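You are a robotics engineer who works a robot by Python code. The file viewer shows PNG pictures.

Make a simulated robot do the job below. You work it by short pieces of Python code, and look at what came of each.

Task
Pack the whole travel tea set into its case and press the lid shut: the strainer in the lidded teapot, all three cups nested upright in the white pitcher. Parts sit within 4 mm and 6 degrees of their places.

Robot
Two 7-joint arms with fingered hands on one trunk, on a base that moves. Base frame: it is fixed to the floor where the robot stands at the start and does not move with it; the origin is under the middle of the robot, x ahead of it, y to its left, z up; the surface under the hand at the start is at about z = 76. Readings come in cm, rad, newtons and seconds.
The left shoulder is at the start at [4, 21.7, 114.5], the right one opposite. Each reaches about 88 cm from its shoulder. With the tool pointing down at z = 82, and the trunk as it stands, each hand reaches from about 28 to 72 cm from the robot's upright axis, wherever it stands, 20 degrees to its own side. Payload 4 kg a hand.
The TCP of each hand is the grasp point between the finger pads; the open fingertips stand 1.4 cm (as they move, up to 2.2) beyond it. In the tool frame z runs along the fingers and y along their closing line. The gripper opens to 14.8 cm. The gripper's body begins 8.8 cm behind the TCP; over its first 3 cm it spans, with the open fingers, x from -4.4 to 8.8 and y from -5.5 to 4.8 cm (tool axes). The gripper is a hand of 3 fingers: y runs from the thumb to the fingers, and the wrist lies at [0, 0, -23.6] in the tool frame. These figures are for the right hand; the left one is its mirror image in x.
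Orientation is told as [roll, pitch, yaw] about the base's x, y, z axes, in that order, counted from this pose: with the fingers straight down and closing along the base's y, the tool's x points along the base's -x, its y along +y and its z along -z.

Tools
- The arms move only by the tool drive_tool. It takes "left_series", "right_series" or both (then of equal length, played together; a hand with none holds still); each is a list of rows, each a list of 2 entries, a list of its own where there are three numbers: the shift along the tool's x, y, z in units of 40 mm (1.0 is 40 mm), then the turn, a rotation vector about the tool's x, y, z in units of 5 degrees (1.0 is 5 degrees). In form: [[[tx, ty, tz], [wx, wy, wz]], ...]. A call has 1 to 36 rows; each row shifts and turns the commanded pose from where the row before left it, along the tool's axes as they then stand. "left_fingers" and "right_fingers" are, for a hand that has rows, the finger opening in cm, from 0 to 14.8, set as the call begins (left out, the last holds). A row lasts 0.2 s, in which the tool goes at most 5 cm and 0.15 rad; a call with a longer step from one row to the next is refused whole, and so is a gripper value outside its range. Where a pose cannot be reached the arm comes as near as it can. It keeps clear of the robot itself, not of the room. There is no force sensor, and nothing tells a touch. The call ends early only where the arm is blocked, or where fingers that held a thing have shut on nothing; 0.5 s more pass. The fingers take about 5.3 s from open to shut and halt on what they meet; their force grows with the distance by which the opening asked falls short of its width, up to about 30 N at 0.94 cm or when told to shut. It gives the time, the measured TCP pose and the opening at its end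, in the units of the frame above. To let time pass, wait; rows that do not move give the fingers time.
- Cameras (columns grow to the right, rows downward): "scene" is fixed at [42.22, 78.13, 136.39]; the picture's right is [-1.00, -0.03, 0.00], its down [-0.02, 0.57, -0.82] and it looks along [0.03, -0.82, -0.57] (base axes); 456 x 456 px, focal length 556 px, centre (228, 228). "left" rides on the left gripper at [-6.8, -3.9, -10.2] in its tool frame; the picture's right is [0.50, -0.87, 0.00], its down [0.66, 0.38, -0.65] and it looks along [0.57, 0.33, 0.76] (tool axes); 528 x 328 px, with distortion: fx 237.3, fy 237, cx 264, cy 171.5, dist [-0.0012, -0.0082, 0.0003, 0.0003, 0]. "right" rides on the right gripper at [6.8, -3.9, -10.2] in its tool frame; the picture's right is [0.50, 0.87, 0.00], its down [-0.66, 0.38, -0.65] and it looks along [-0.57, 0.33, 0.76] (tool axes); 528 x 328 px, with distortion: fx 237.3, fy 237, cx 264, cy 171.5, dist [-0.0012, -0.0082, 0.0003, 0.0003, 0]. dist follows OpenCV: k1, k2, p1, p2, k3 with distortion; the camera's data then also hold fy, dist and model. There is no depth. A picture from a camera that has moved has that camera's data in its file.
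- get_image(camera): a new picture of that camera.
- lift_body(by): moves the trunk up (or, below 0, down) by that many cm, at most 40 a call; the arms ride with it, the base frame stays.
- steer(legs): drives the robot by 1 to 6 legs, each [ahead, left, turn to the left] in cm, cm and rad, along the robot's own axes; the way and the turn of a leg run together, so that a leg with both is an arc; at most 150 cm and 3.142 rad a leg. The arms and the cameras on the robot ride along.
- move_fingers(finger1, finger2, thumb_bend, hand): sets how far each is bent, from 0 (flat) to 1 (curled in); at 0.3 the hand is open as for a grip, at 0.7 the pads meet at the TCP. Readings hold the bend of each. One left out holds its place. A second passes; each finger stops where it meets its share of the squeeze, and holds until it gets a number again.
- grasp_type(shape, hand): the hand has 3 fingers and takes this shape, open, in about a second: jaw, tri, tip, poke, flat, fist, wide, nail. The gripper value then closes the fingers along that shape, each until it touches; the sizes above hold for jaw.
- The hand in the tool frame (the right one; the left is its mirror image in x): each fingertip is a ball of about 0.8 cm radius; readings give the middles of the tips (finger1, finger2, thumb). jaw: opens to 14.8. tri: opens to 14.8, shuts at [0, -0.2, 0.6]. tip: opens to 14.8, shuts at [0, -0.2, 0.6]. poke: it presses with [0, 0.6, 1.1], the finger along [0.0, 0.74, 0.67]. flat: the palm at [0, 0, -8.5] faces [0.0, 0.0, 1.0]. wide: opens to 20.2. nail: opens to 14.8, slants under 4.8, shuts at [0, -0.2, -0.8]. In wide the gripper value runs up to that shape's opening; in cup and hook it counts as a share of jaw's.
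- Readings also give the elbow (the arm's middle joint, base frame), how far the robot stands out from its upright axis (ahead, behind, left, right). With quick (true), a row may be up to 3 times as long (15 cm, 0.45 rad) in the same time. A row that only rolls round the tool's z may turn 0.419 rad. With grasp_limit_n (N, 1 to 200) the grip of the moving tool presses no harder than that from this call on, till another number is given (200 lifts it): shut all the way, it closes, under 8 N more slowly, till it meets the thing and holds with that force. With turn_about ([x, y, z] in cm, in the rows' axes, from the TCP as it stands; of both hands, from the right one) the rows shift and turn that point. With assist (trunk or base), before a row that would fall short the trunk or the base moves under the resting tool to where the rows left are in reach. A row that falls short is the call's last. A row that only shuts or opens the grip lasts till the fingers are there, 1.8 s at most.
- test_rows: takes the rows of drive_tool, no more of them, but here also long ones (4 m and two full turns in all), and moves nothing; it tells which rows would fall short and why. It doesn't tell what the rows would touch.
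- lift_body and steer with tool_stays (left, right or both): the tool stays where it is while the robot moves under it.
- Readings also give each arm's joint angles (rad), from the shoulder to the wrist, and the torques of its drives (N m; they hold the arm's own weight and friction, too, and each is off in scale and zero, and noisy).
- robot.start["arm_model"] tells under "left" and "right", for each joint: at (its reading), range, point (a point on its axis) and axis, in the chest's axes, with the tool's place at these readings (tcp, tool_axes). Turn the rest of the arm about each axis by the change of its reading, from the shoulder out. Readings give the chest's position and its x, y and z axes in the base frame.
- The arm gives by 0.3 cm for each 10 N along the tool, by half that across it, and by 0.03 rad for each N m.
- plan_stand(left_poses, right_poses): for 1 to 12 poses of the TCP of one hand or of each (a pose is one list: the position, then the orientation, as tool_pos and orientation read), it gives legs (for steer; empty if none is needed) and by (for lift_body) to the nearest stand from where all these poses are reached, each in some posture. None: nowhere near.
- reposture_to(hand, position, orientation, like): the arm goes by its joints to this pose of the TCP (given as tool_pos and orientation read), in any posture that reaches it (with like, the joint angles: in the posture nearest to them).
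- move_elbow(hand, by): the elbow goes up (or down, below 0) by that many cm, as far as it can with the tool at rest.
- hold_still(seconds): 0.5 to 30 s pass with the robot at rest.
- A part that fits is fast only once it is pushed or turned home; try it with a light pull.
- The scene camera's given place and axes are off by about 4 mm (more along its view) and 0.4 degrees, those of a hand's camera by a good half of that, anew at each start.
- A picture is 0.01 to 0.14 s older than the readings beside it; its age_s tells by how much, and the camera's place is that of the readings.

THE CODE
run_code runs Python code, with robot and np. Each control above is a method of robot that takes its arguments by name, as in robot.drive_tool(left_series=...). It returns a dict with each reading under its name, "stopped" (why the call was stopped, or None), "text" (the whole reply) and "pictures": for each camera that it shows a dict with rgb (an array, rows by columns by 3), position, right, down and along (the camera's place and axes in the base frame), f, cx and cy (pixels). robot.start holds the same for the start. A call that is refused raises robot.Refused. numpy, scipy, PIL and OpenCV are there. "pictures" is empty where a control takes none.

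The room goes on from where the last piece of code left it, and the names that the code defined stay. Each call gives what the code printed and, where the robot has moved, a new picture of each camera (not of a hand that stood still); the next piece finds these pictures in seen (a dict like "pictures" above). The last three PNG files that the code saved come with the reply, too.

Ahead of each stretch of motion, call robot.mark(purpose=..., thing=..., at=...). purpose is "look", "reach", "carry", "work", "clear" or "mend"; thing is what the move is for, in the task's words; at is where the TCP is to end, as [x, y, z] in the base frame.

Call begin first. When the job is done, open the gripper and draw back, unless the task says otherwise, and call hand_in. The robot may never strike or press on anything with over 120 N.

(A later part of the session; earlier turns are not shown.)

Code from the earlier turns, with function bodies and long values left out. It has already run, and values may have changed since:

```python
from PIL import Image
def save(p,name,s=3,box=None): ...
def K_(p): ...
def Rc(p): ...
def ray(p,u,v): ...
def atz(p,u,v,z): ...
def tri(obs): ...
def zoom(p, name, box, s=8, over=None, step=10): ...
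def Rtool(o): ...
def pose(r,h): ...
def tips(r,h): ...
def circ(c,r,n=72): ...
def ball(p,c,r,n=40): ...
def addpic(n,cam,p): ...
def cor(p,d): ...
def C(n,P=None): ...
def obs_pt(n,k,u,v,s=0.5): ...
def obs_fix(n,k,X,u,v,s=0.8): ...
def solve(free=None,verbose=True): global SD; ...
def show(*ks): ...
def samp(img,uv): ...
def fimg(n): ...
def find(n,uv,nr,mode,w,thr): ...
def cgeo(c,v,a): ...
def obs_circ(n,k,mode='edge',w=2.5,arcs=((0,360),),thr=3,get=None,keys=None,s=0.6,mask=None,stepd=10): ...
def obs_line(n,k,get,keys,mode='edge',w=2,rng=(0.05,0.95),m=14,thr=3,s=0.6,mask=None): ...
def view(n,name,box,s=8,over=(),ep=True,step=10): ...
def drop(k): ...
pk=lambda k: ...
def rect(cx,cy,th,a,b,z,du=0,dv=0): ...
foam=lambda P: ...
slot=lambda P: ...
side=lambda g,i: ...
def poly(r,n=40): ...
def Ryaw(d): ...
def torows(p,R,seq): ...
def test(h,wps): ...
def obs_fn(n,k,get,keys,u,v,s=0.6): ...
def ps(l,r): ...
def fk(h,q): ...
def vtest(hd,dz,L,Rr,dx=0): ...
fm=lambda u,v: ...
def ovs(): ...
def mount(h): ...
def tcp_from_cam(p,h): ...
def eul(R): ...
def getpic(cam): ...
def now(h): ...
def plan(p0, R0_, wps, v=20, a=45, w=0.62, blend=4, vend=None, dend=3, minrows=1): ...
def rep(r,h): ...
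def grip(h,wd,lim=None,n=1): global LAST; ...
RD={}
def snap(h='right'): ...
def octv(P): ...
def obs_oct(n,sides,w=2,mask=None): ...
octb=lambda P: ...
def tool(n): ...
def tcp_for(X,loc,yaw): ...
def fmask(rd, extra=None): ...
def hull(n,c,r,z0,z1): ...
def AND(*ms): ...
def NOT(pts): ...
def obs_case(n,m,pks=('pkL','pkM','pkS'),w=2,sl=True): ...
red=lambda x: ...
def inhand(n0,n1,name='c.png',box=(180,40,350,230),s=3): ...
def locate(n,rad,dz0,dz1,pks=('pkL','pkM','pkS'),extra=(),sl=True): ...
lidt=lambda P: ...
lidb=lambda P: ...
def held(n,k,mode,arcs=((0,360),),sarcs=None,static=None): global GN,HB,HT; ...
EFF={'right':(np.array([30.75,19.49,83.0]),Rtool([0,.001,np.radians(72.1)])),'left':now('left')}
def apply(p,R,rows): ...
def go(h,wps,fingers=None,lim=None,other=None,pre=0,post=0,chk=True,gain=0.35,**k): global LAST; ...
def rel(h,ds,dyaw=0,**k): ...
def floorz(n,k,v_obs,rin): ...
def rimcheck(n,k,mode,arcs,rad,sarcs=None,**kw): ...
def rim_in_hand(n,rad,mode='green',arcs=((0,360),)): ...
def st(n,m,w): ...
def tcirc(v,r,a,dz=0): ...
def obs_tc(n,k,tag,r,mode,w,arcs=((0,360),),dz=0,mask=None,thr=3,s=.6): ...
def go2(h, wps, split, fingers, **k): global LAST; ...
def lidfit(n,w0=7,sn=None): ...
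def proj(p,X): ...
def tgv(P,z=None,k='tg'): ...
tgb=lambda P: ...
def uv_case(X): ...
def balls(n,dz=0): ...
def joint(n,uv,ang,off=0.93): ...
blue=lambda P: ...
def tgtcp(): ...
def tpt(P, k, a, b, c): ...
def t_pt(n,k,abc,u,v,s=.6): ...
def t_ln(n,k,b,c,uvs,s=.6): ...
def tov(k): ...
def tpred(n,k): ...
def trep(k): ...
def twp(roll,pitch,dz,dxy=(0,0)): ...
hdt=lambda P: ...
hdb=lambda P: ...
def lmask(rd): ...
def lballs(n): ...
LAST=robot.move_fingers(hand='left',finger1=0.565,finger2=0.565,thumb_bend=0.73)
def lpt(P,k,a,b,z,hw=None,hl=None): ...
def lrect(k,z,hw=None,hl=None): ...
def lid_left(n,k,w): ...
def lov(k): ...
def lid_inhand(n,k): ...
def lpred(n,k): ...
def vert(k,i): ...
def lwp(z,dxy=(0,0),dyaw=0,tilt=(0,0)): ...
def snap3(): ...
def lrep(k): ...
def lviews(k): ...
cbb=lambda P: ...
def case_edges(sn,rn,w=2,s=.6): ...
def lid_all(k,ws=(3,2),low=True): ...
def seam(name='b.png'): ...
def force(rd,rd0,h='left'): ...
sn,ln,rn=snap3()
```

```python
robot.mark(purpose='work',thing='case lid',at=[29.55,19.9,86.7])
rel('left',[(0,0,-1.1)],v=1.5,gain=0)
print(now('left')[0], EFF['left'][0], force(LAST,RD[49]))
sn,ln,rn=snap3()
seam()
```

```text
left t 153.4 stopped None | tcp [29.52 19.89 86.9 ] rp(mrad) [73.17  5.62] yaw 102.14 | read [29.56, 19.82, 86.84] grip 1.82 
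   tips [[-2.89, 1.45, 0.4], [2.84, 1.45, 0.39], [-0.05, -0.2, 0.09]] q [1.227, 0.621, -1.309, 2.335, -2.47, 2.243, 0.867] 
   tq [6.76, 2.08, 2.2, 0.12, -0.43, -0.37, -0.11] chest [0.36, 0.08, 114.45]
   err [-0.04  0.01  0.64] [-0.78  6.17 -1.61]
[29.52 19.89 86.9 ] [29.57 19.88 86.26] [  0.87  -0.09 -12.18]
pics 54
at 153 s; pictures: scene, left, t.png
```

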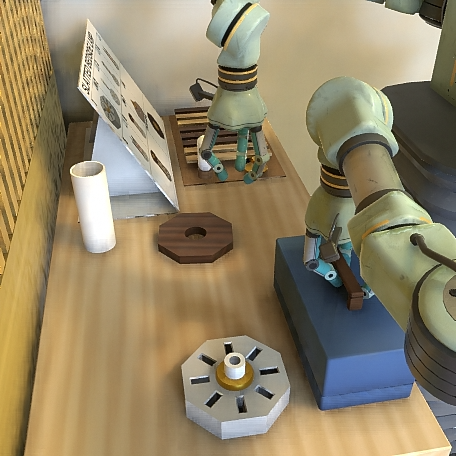

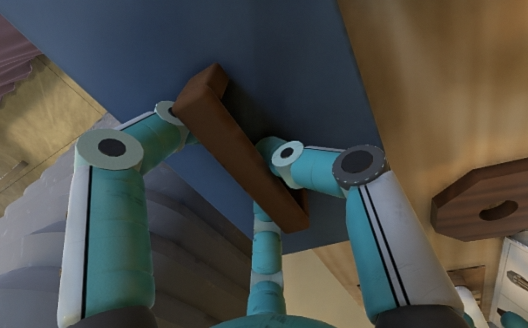

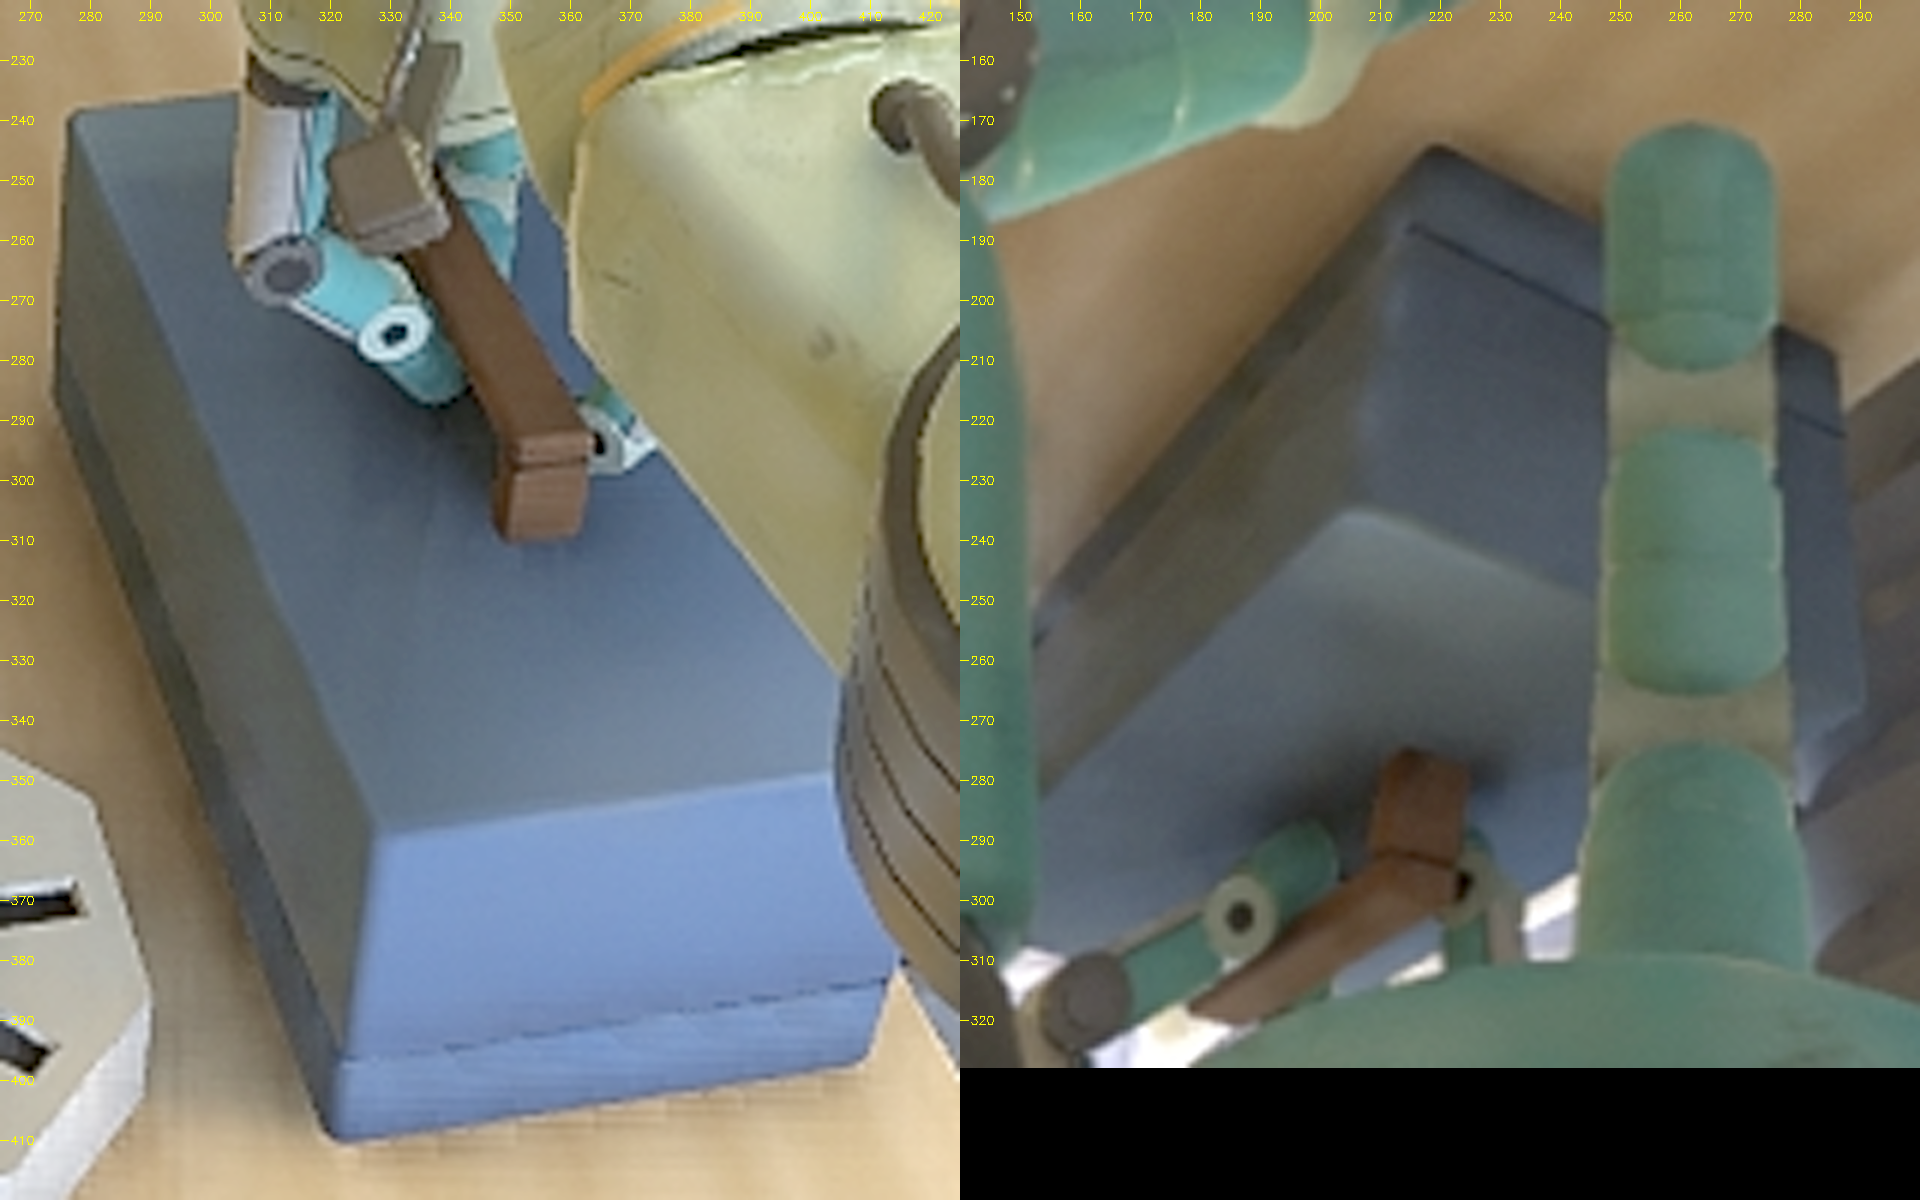

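```python
robot.mark(purpose='work',thing='case lid',at=[29.55,19.9,86.6])
rel('left',[(0,0,-1.1)],v=1.5,gain=0)
print(now('left')[0], EFF['left'][0], force(LAST,RD[49]))
sn,ln,rn=snap3()
seam()
```

```text
left t 154.5 stopped None | tcp [29.53 19.69 86.5 ] rp(mrad) [75.03  7.39] yaw 102.24 | read [29.58, 19.63, 86.64] grip 1.83 
   tips [[-2.82, 1.57, 0.24], [2.78, 1.36, 0.29], [-0.04, -0.04, 0.15]] q [1.218, 0.623, -1.312, 2.325, -2.473, 2.232, 0.864] 
   tq [2.39, 2.0, -1.79, -1.15, -1.07, -0.92, -0.11] chest [0.27, 0.02, 114.47]
   err [-0.03 -0.19  1.34] [-2.92  7.61  0.17]
[29.53 19.69 86.5 ] [29.57 19.88 85.16] [  2.58  -1.22 -29.52]
pics 55
at 155 s; pictures: scene, t.png
```

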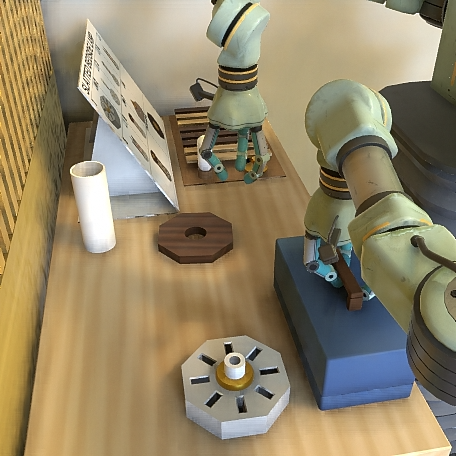

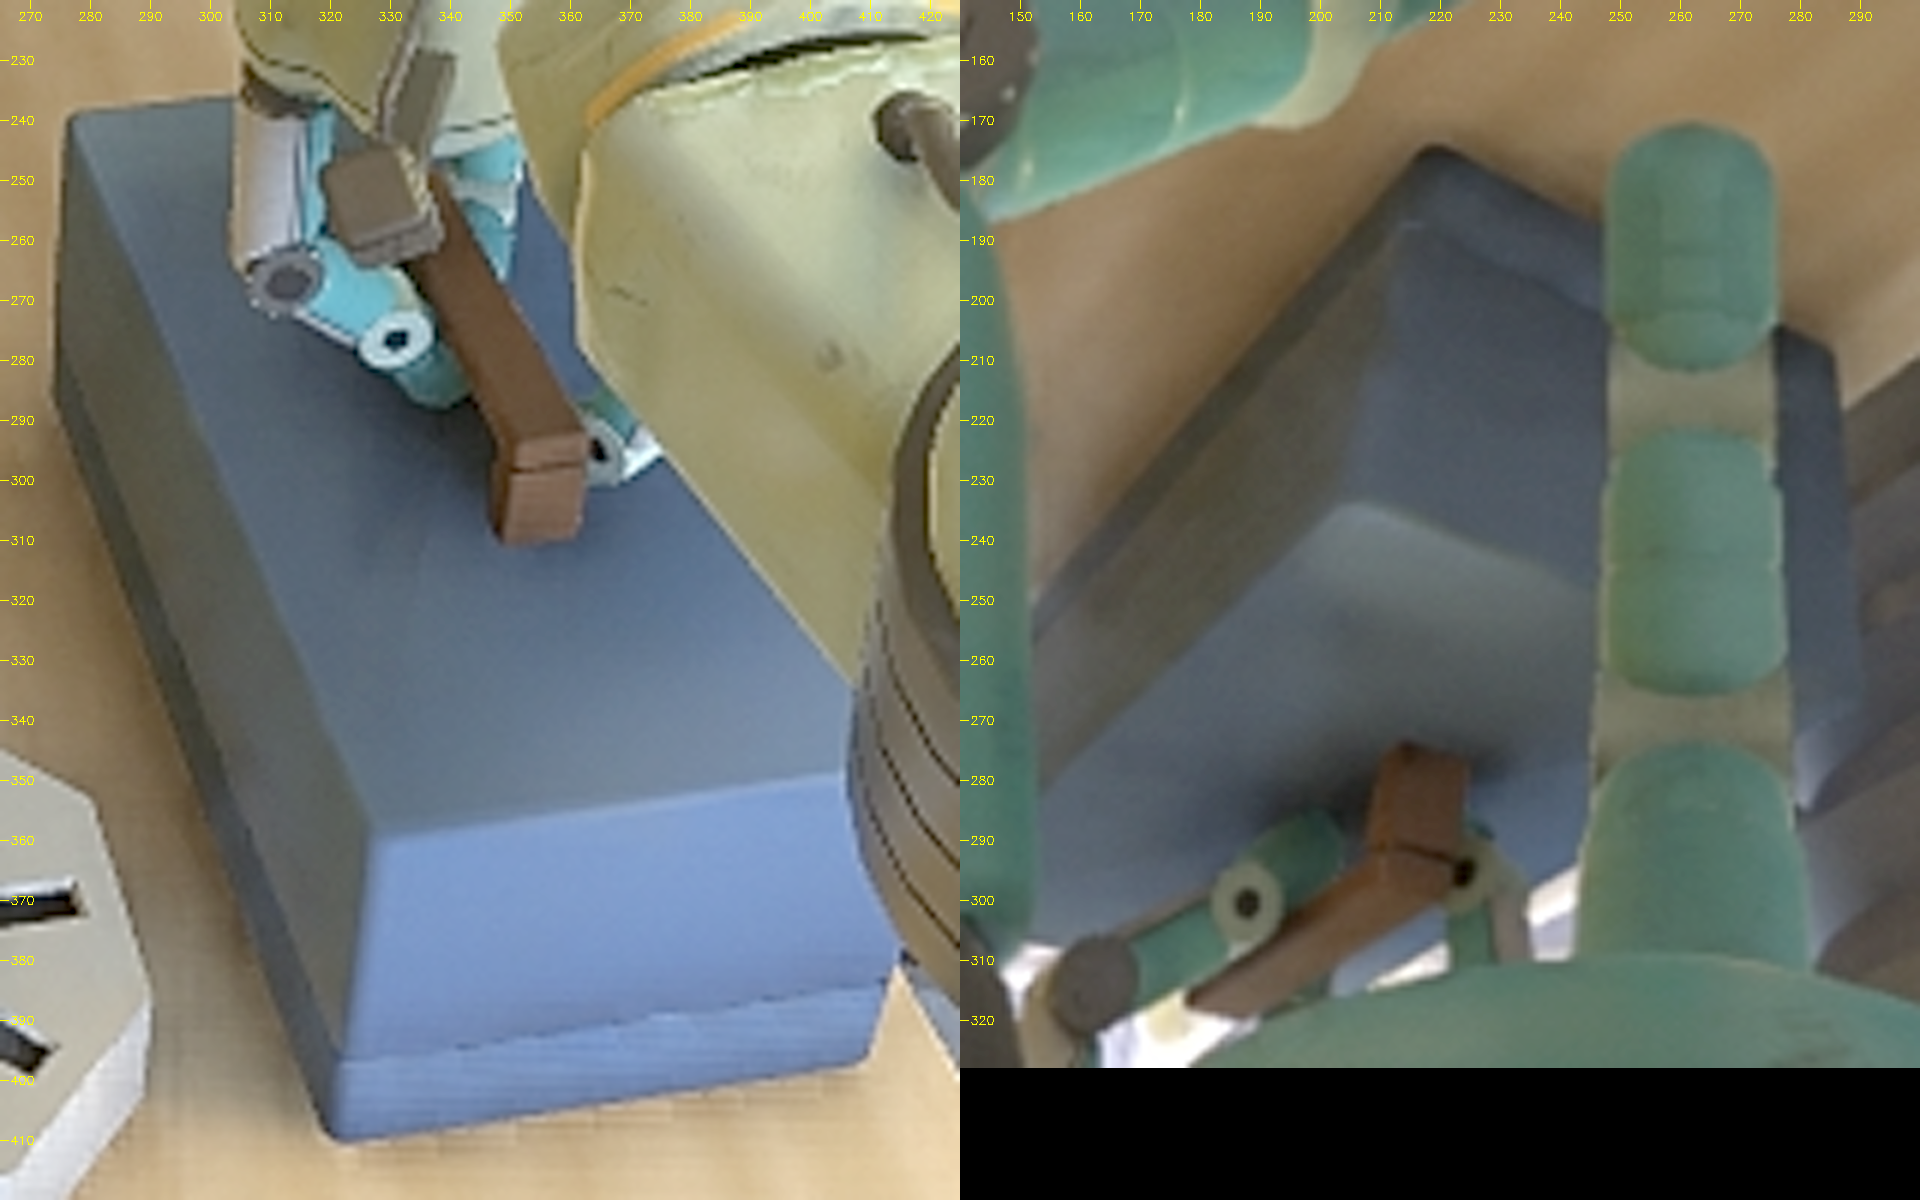

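```python
robot.mark(purpose='work',thing='case lid',at=[29.55,19.9,87.5])
rel('left',[(0,0,2.6)],v=2.0,gain=0)
print(now('left')[0], EFF['left'][0], force(LAST,RD[49]))
sn,ln,rn=snap3()
seam()
```

```text
left t 156.4 stopped None | tcp [29.6  19.9  87.48] rp(mrad) [70.61  9.58] yaw 102.12 | read [29.44, 19.79, 87.44] grip 1.88 
   tips [[-2.9, 1.49, 0.43], [2.8, 1.57, 0.44], [-0.01, -0.14, 0.25]] q [1.241, 0.62, -1.302, 2.349, -2.457, 2.25, 0.881] 
   tq [12.25, 0.81, 6.89, 2.33, 0.24, 0.21, -0.07] chest [0.49, 0.17, 114.49]
   err [ 0.04  0.02 -0.29] [-4.11  2.83 -2.  ]
[29.6  19.9  87.48] [29.57 19.88 87.76] [-1.18 -0.34  9.44]
pics 56
at 157 s; pictures: scene, left, t.png
```

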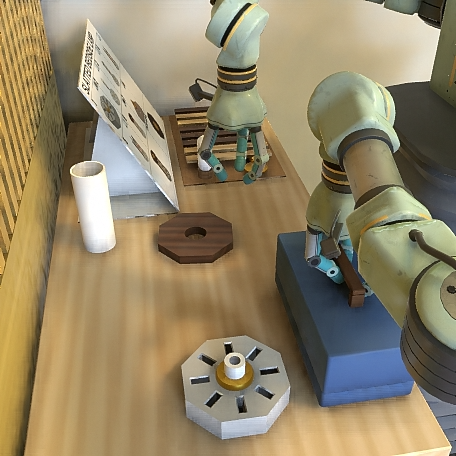

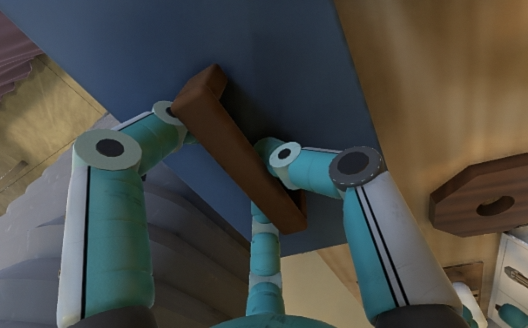

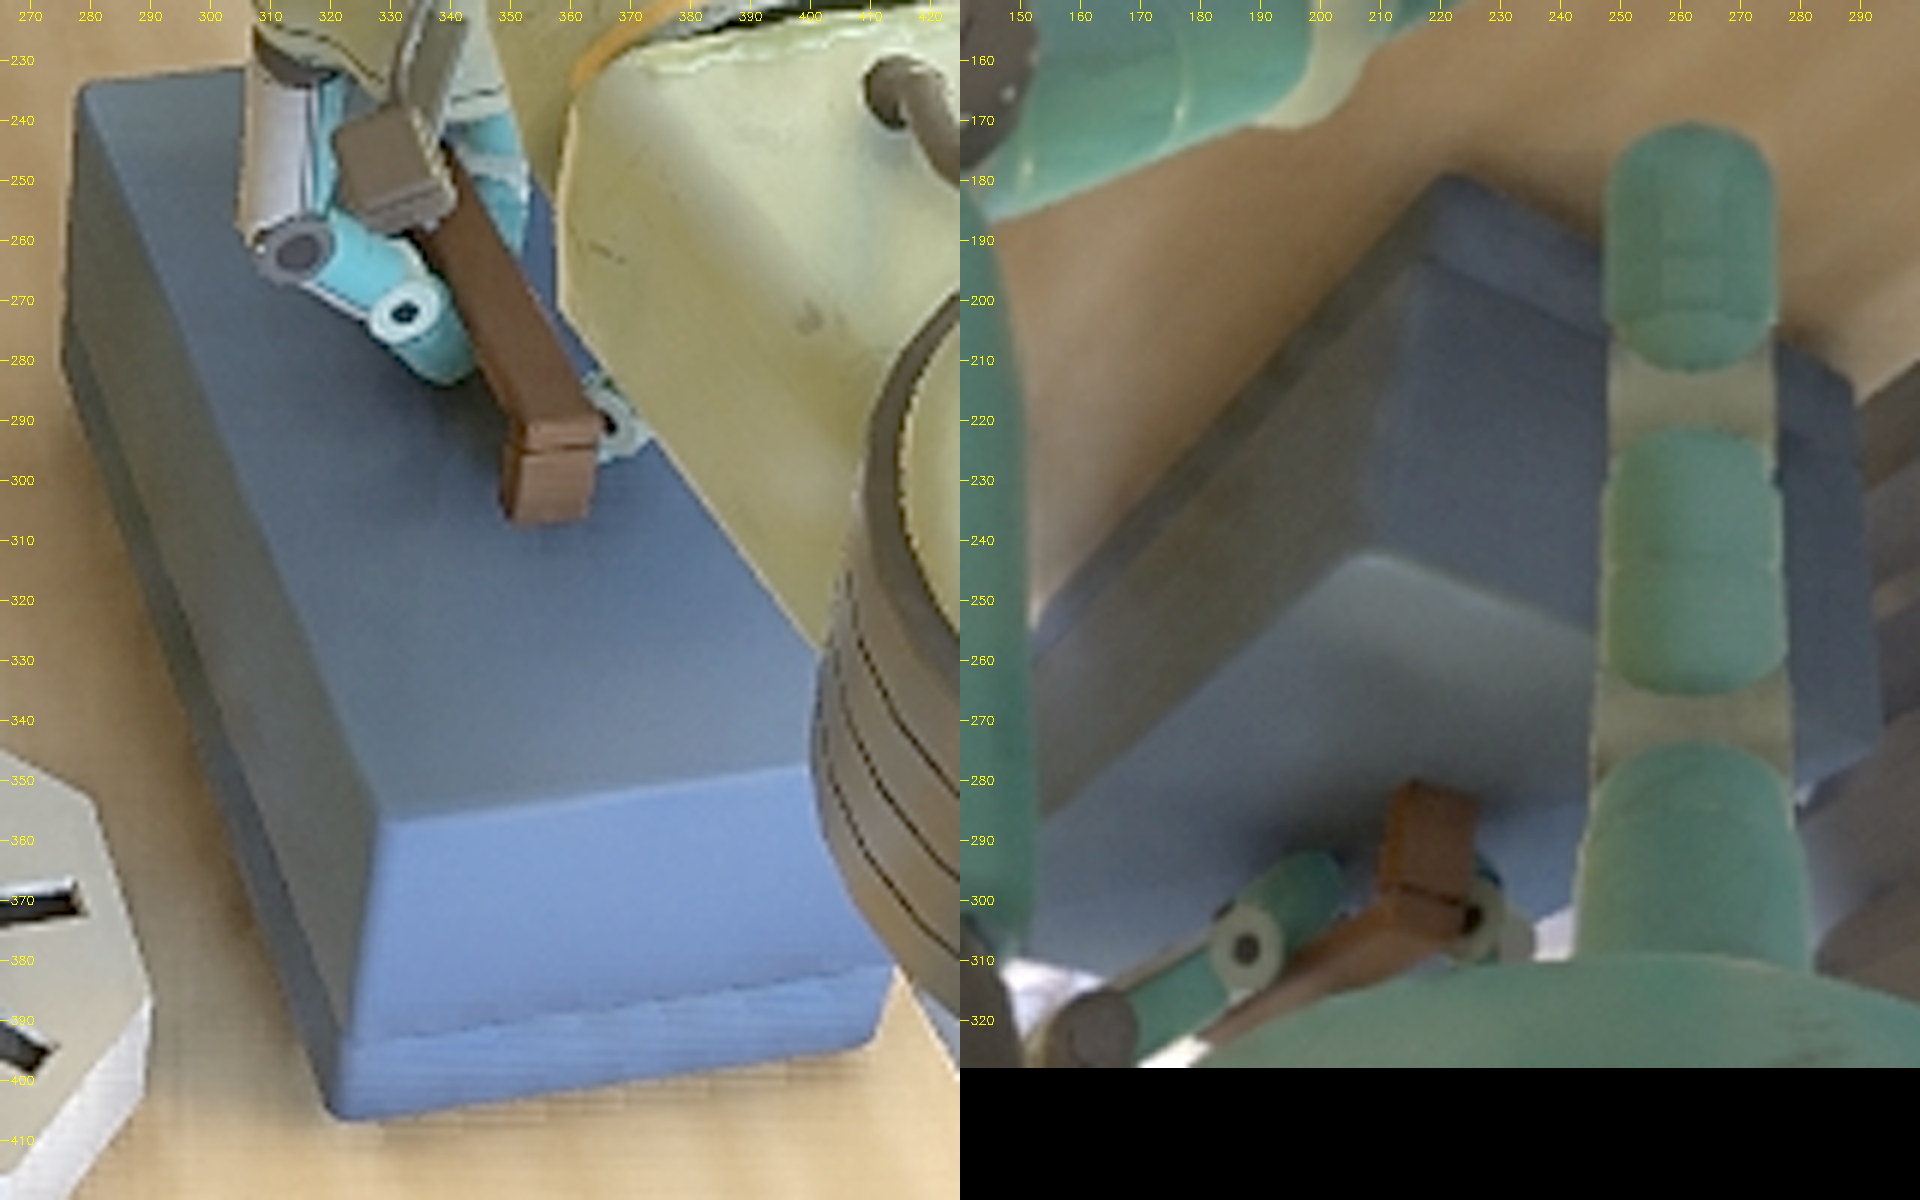

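```python
robot.mark(purpose='work',thing='case lid',at=[29.55,19.9,86.9])
rel('left',[(0,0,-0.85)],v=1.2,gain=0)
print(now('left')[0], EFF['left'][0], force(LAST,RD[49]))
sn,ln,rn=snap3()
seam()
print([k for k in LAST.keys()])
it=RD.items() if isinstance(RD,dict) else enumerate(RD)
for i,r in it:
    for h in ('left','right'):
        ks=[k for k in r if k.startswith(h) and ('tip' in k or 'open' in k or 'bend' in k or 'grip' in k)]
        if i%4==0: print(i,h,[r[k] for k in ks])
```

```text
left t 157.7 stopped None | tcp [29.54 19.82 86.79] rp(mrad) [67.71  3.36] yaw 102.14 | read [29.45, 19.68, 86.8] grip 1.87 
   tips [[-2.9, 1.49, 0.43], [2.8, 1.57, 0.44], [-0.01, -0.14, 0.25]] q [1.23, 0.618, -1.318, 2.342, -2.473, 2.241, 0.881] 
   tq [11.37, 1.95, 5.49, 1.44, -0.07, 0.28, -0.06] chest [0.61, -0.06, 114.51]
   err [-0.03 -0.06 -0.12] [ 2.58  1.31 -1.64]
[29.54 19.82 86.79] [29.57 19.88 86.91] [-0.18  2.03  4.32]
pics 57
['stopped', 'text', 'clock', 'left_tool_pos', 'left_orientation', 'left_grip_width', 'left_shape', 'left_bend', 'left_fingertips', 'left_joint angles', 'left_joint torques', 'left_elbow', 'right_tool_pos', 'right_orientation', 'right_grip_width', 'right_shape', 'right_bend', 'right_fingertips', 'right_joint angles', 'right_joint torques', 'right_elbow', "left joints allow a turn about the tool's z of", 'trunk travel left (down, up)', 'robot x, y, heading', 'stands out', 'chest position', 'chest axes', 'pictures']
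4 left [14.8, [0.3, 0.3, 0.3], [[-7.1, 4.09, 0.53], [7.12, 3.96, 0.57], [0.06, -8.3, 0.6]]]
4 right [4.06, [0.59, 0.59, 0.59], [[2.32, 1.45, 0.64], [-2.53, 1.41, 0.62], [-0.04, -2.61, 0.43]]]
8 left [14.8, [0.3, 0.3, 0.3], [[-7.1, 4.09, 0.53], [7.12, 3.96, 0.57], [0.06, -8.3, 0.6]]]
8 right [6.15, [0.54, 0.54, 0.53], [[3.27, 1.9, 0.55], [-3.4, 1.99, 0.63], [-0.05, -3.96, 0.6]]]
12 left [14.8, [0.3, 0.3, 0.3], [[-7.1, 4.09, 0.53], [7.12, 3.96, 0.57], [0.06, -8.3, 0.6]]]
12 right [7.09, [0.51, 0.51, 0.51], [[3.71, 2.18, 0.52], [-3.62, 2.25, 0.58], [-0.04, -4.32, 0.61]]]
16 left [14.8, [0.3, 0.3, 0.3], [[-7.1, 4.09, 0.53], [7.12, 3.96, 0.57], [0.06, -8.3, 0.6]]]
16 right [6.1, [0.53, 0.53, 0.53], [[3.45, 2.03, 0.57], [-3.3, 1.89, 0.63], [0.0, -3.96, 0.6]]]
20 left [14.8, [0.3, 0.3, 0.3], [[-7.1, 4.09, 0.53], [7.12, 3.96, 0.57], [0.06, -8.3, 0.6]]]
20 right [4.64, [0.58, 0.59, 0.57], [[2.81, 1.34, 0.59], [-2.53, 1.31, 0.47], [0.0, -3.23, 0.58]]]
24 left [14.8, [0.3, 0.3, 0.3], [[-7.1, 4.09, 0.53], [7.12, 3.96, 0.57], [0.06, -8.3, 0.6]]]
24 right [3.84, [0.59, 0.61, 0.6], [[2.46, 1.51, 0.5], [-2.17, 1.32, 0.48], [0.04, -2.44, 0.57]]]
28 left [14.8, [0.3, 0.3, 0.3], [[-7.1, 4.09, 0.53], [7.12, 3.96, 0.57], [0.06, -8.3, 0.6]]]
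28 right [7.01, [0.51, 0.51, 0.51], [[3.62, 2.21, 0.63], [-3.75, 2.24, 0.6], [-0.06, -4.31, 0.58]]]
32 left [14.8, [0.3, 0.3, 0.3], [[-7.1, 4.09, 0.53], [7.12, 3.96, 0.57], [0.06, -8.3, 0.6]]]
32 right [5.98, [0.54, 0.55, 0.54], [[3.35, 2.01, 0.61], [-3.14, 1.84, 0.53], [0.01, -3.67, 0.46]]]
36 left [14.8, [0.3, 0.3, 0.3], [[-7.1, 4.09, 0.53], [7.12, 3.96, 0.57], [0.06, -8.3, 0.6]]]
36 right [1.21, [0.66, 0.66, 0.67], [[1.3, 0.86, 0.61], [-1.32, 0.71, 0.71], [-0.04, -1.3, 0.69]]]
40 left [14.8, [0.3, 0.3, 0.3], [[-7.1, 4.09, 0.53], [7.12, 3.96, 0.57], [0.06, -8.3, 0.6]]]
40 right [1.8, [0.63, 0.71, 0.66], [[1.76, 1.02, 0.58], [-0.97, 0.22, 0.3], [-0.01, -1.21, 0.44]]]
44 left [14.8, [0.3, 0.3, 0.3], [[-7.1, 4.09, 0.53], [7.12, 3.96, 0.57], [0.06, -8.3, 0.6]]]
44 right [3.21, [0.63, 0.66, 0.62], [[1.88, 1.08, 0.36], [-1.45, 0.77, 0.34], [0.05, -1.99, 0.4]]]
48 left [2.58, [0.55, 0.55, 0.69], [[-2.91, 2.07, 0.54], [2.89, 2.01, 0.65], [0.02, -0.76, 0.55]]]
48 right [3.33, [0.61, 0.61, 0.61], [[2.13, 1.25, 0.65], [-2.03, 1.08, 0.62], [0.03, -2.36, 0.48]]]
52 left [2.56, [0.56, 0.56, 0.68], [[-2.87, 1.88, 0.6], [2.94, 1.89, 0.62], [0.06, -0.88, 0.44]]]
52 right [3.33, [0.61, 0.61, 0.61], [[2.13, 1.25, 0.65], [-2.03, 1.08, 0.62], [0.03, -2.36, 0.48]]]
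56 left [1.88, [0.57, 0.58, 0.74], [[-2.9, 1.49, 0.43], [2.8, 1.57, 0.44], [-0.01, -0.14, 0.25]]]
56 right [3.33, [0.61, 0.61, 0.61], [[2.13, 1.25, 0.65], [-2.03, 1.08, 0.62], [0.03, -2.36, 0.48]]]
at 158 s; pictures: scene, left, t.png
```

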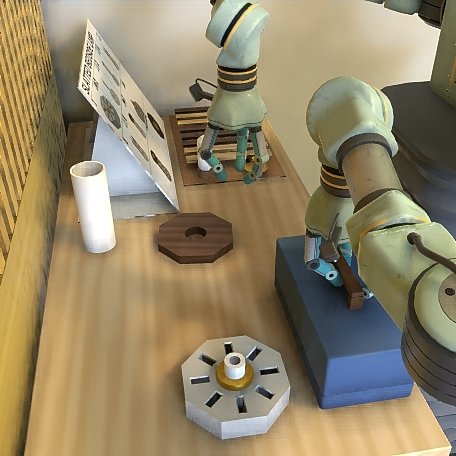

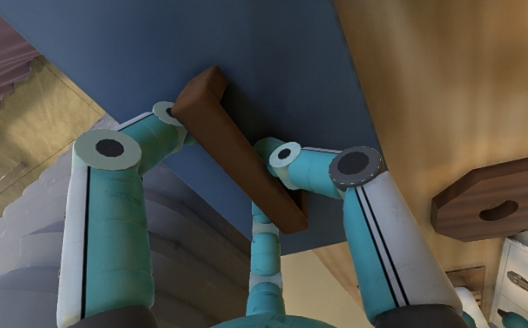

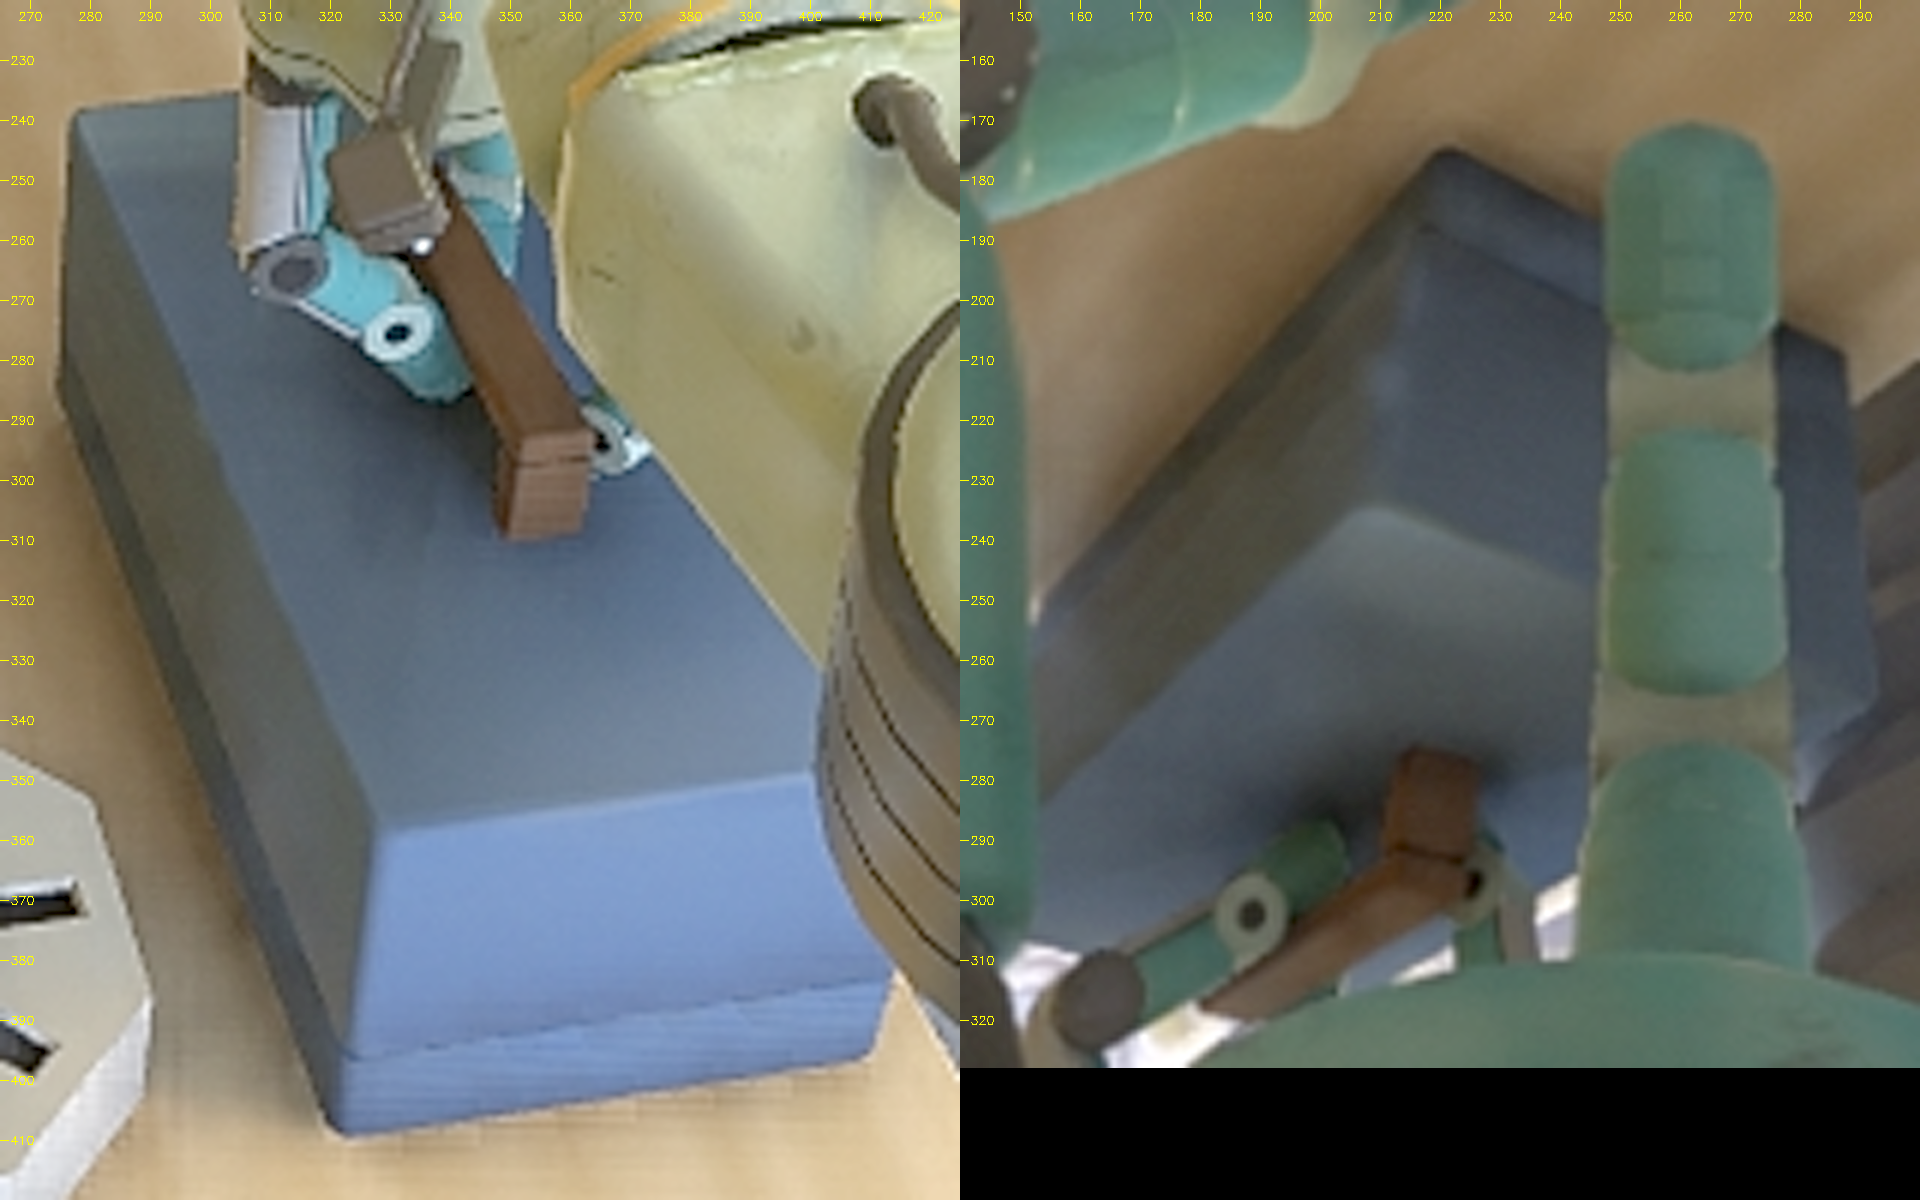

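```python
robot.mark(purpose='clear',thing='case lid',at=[31.5,20.3,97.0])
LAST=robot.move_fingers(hand='left',finger1=0.38,finger2=0.38,thumb_bend=0.65);rep(LAST,'left')
tp=np.array(LAST['left_fingertips']);print(LAST['left_bend'],force(LAST,RD[49]))
if min(tp[0,1],tp[1,1])>3.1 and tp[2,1]<-1.1:
    rel('left',[(0.5,0.11,0.6),(0.55,0.12,3.6),(1.95,0.42,10.1)],v=7,gain=0)
sn,ln,rn=snap3()
seam()
```

```text
left t 159.2 stopped None | tcp [29.58 19.96 87.09] rp(mrad) [65.47  5.48] yaw 102.03 | read [29.45, 19.69, 87.1] grip 6.05 
   tips [[-5.86, 3.15, 0.42], [5.73, 3.14, 0.4], [0.04, -1.53, 0.47]] q [1.234, 0.621, -1.312, 2.346, -2.468, 2.241, 0.88] 
   tq [8.71, 2.38, 3.9, 0.9, -0.2, -0.05, -0.05] chest [0.33, 0.05, 114.35]
[0.38, 0.39, 0.66] [ 0.2   1.04 -4.51]
left t 161.5 stopped None | tcp [31.42 20.28 96.88] rp(mrad) [68.81  6.88] yaw 102.05 | read [31.46, 20.13, 96.95] grip 6.28 
   tips [[-5.81, 3.32, 0.57], [5.87, 3.42, 0.58], [-0.03, -1.82, 0.68]] q [1.45, 0.592, -1.182, 2.264, -2.271, 2.382, 0.792] 
   tq [10.83, 0.42, 5.18, -0.88, 0.06, 0.12, -0.13] chest [0.4, 0.08, 114.28]
   err [-0.09 -0.02 -0.13] [-1.09  1.64 -3.17]
pics 58
at 162 s; pictures: scene, left, t.png
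```

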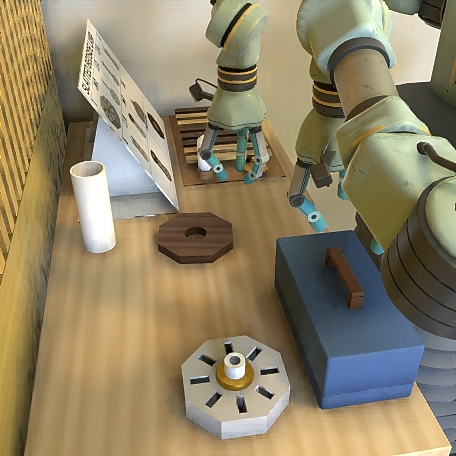

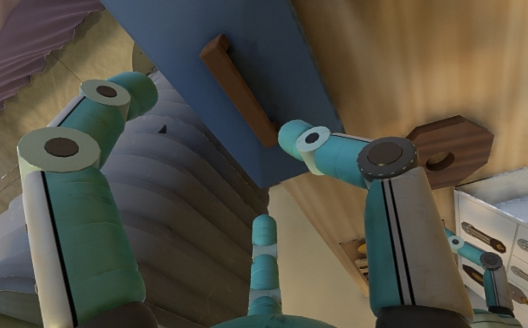

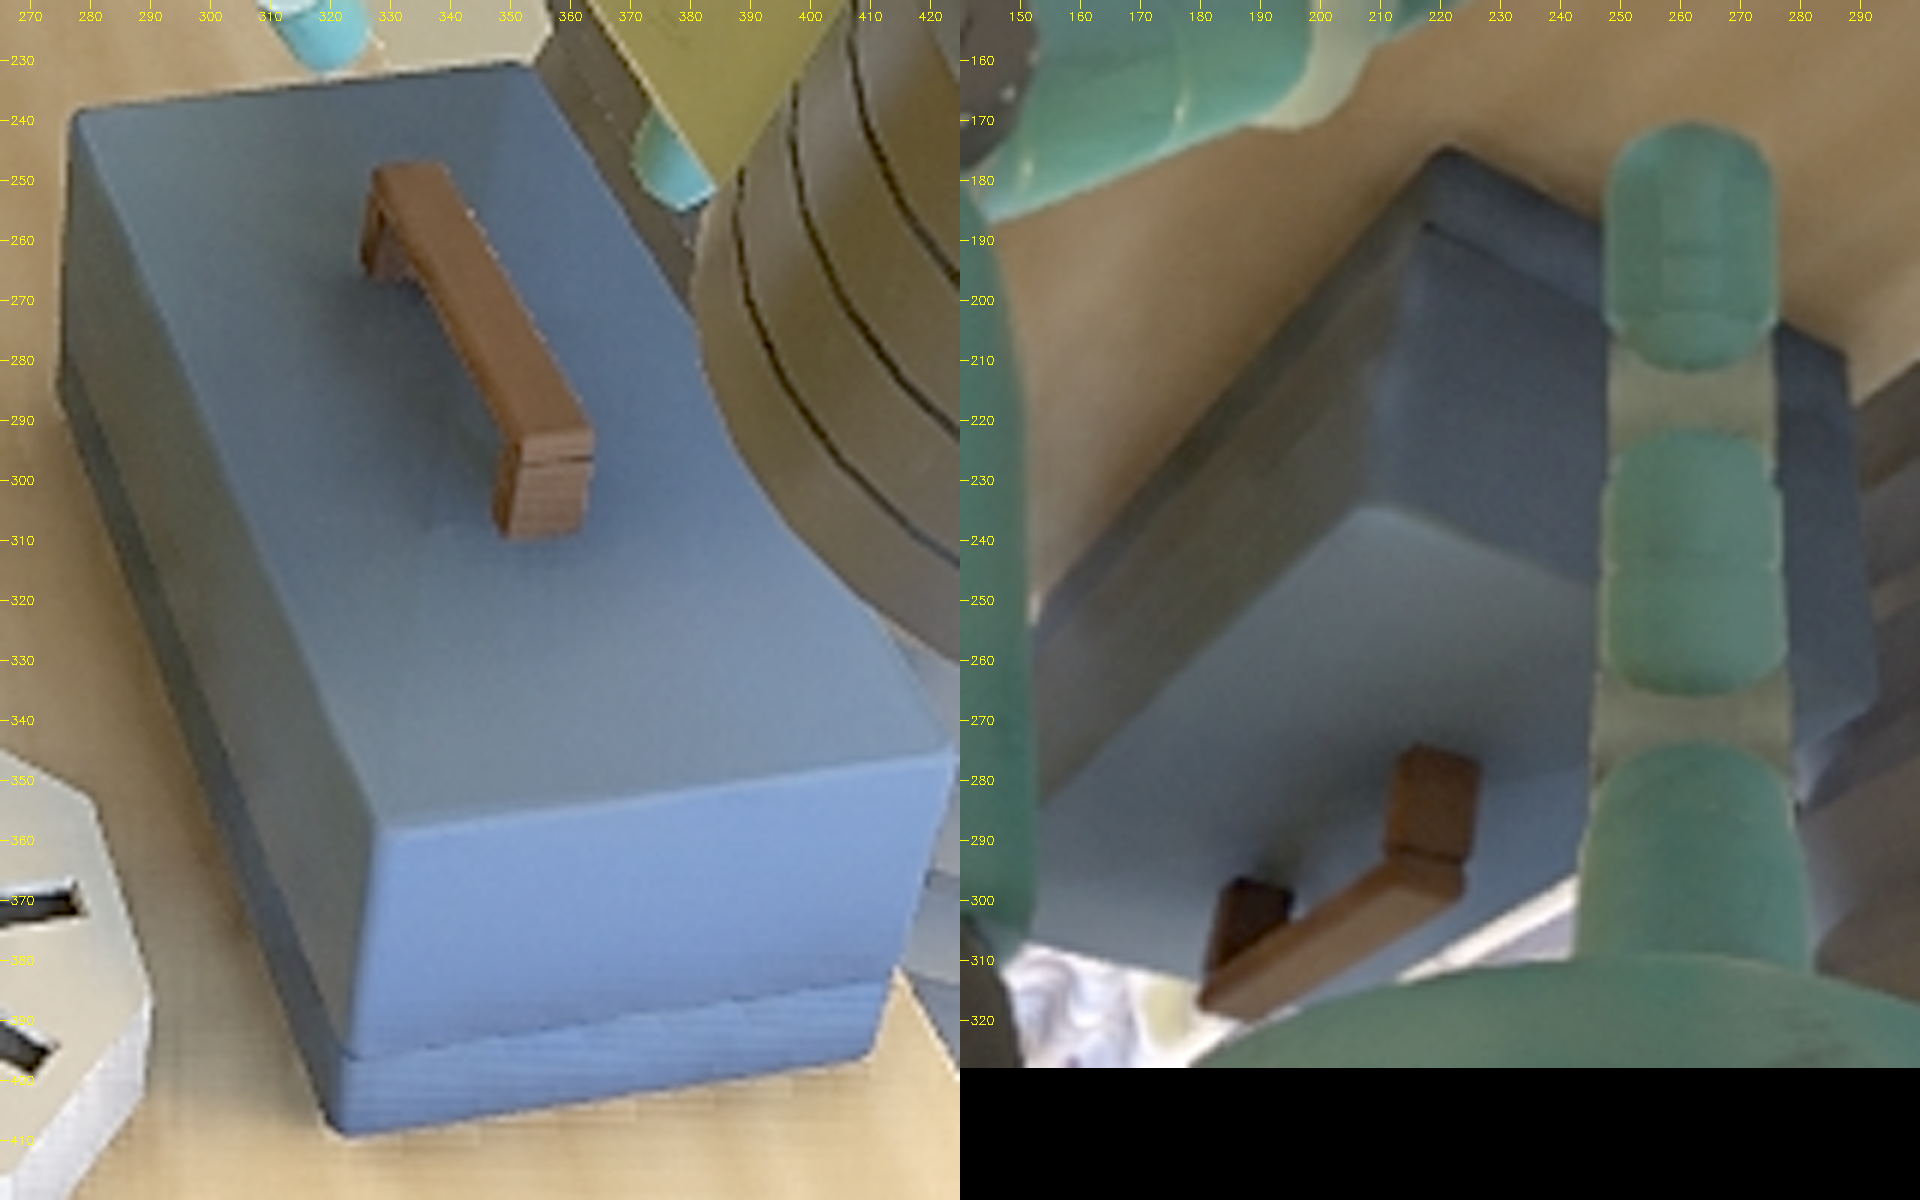

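```python
a=robot.start['pictures']['scene']['rgb'];b=robot.get_image(camera='scene')['pictures']['scene']['rgb']
x=np.concatenate([np.array(a),np.array(b)],1).astype(np.uint8)
Image.fromarray(x).resize((1824,912),Image.LANCZOS).save('t.png')
```

```text
at 162 s; pictures: t.png
```

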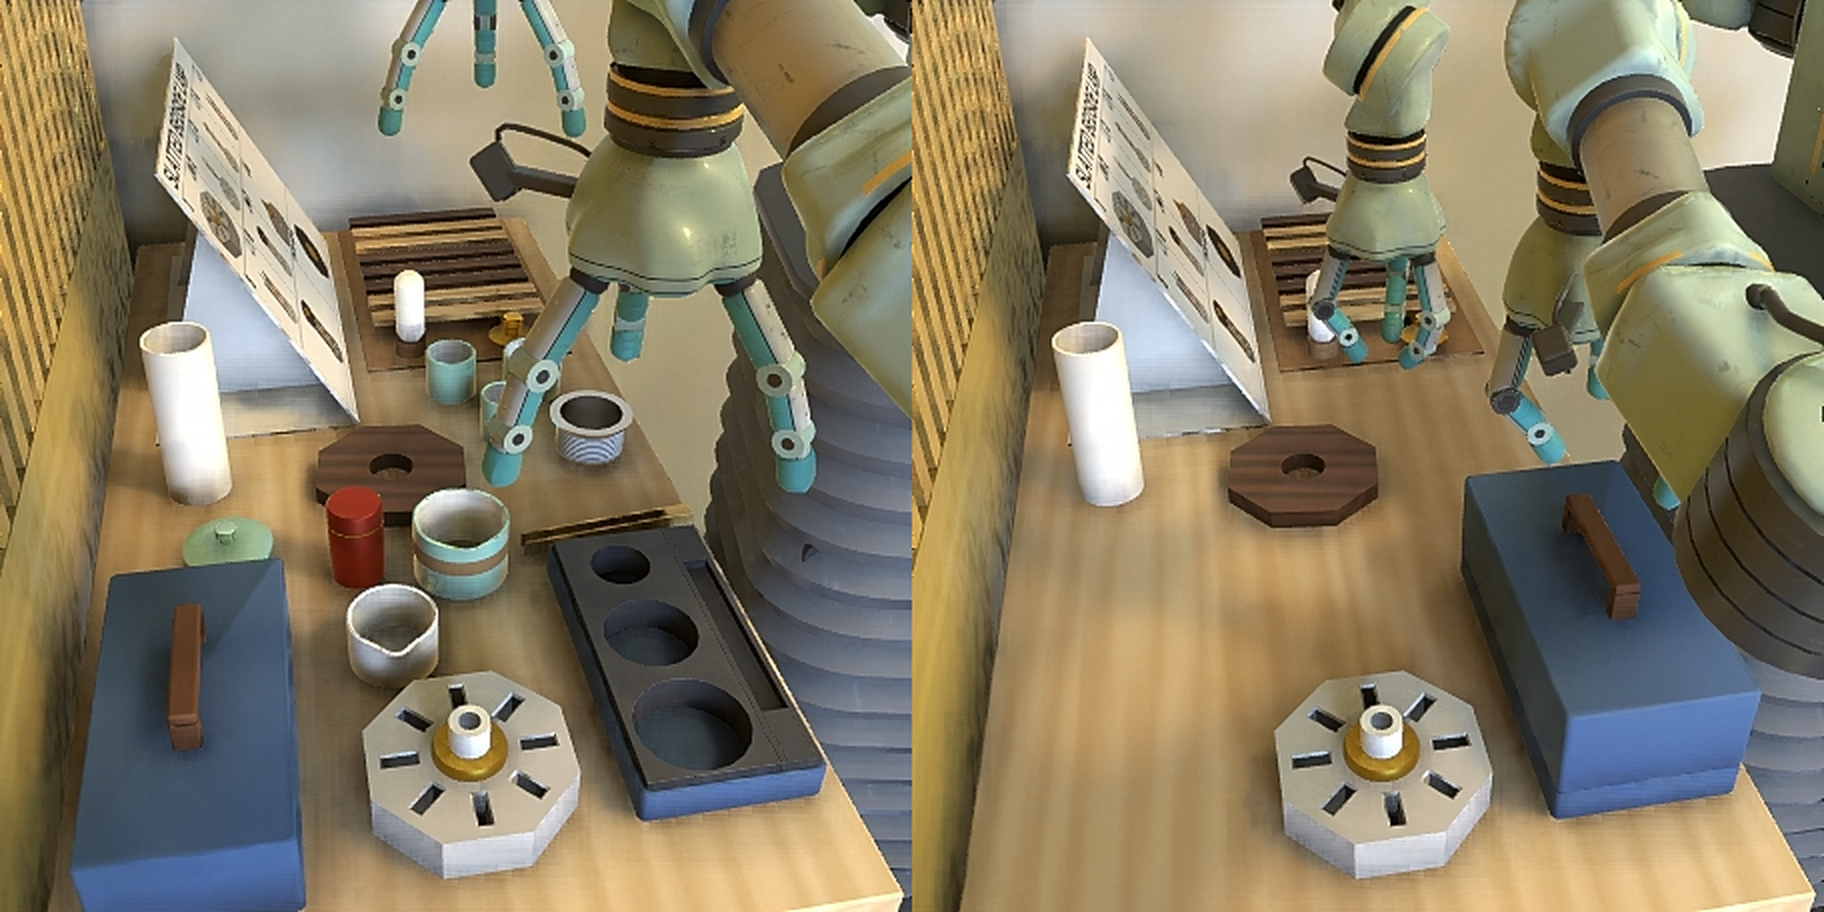

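Request:
hand_in()

```text
Handed in.
```

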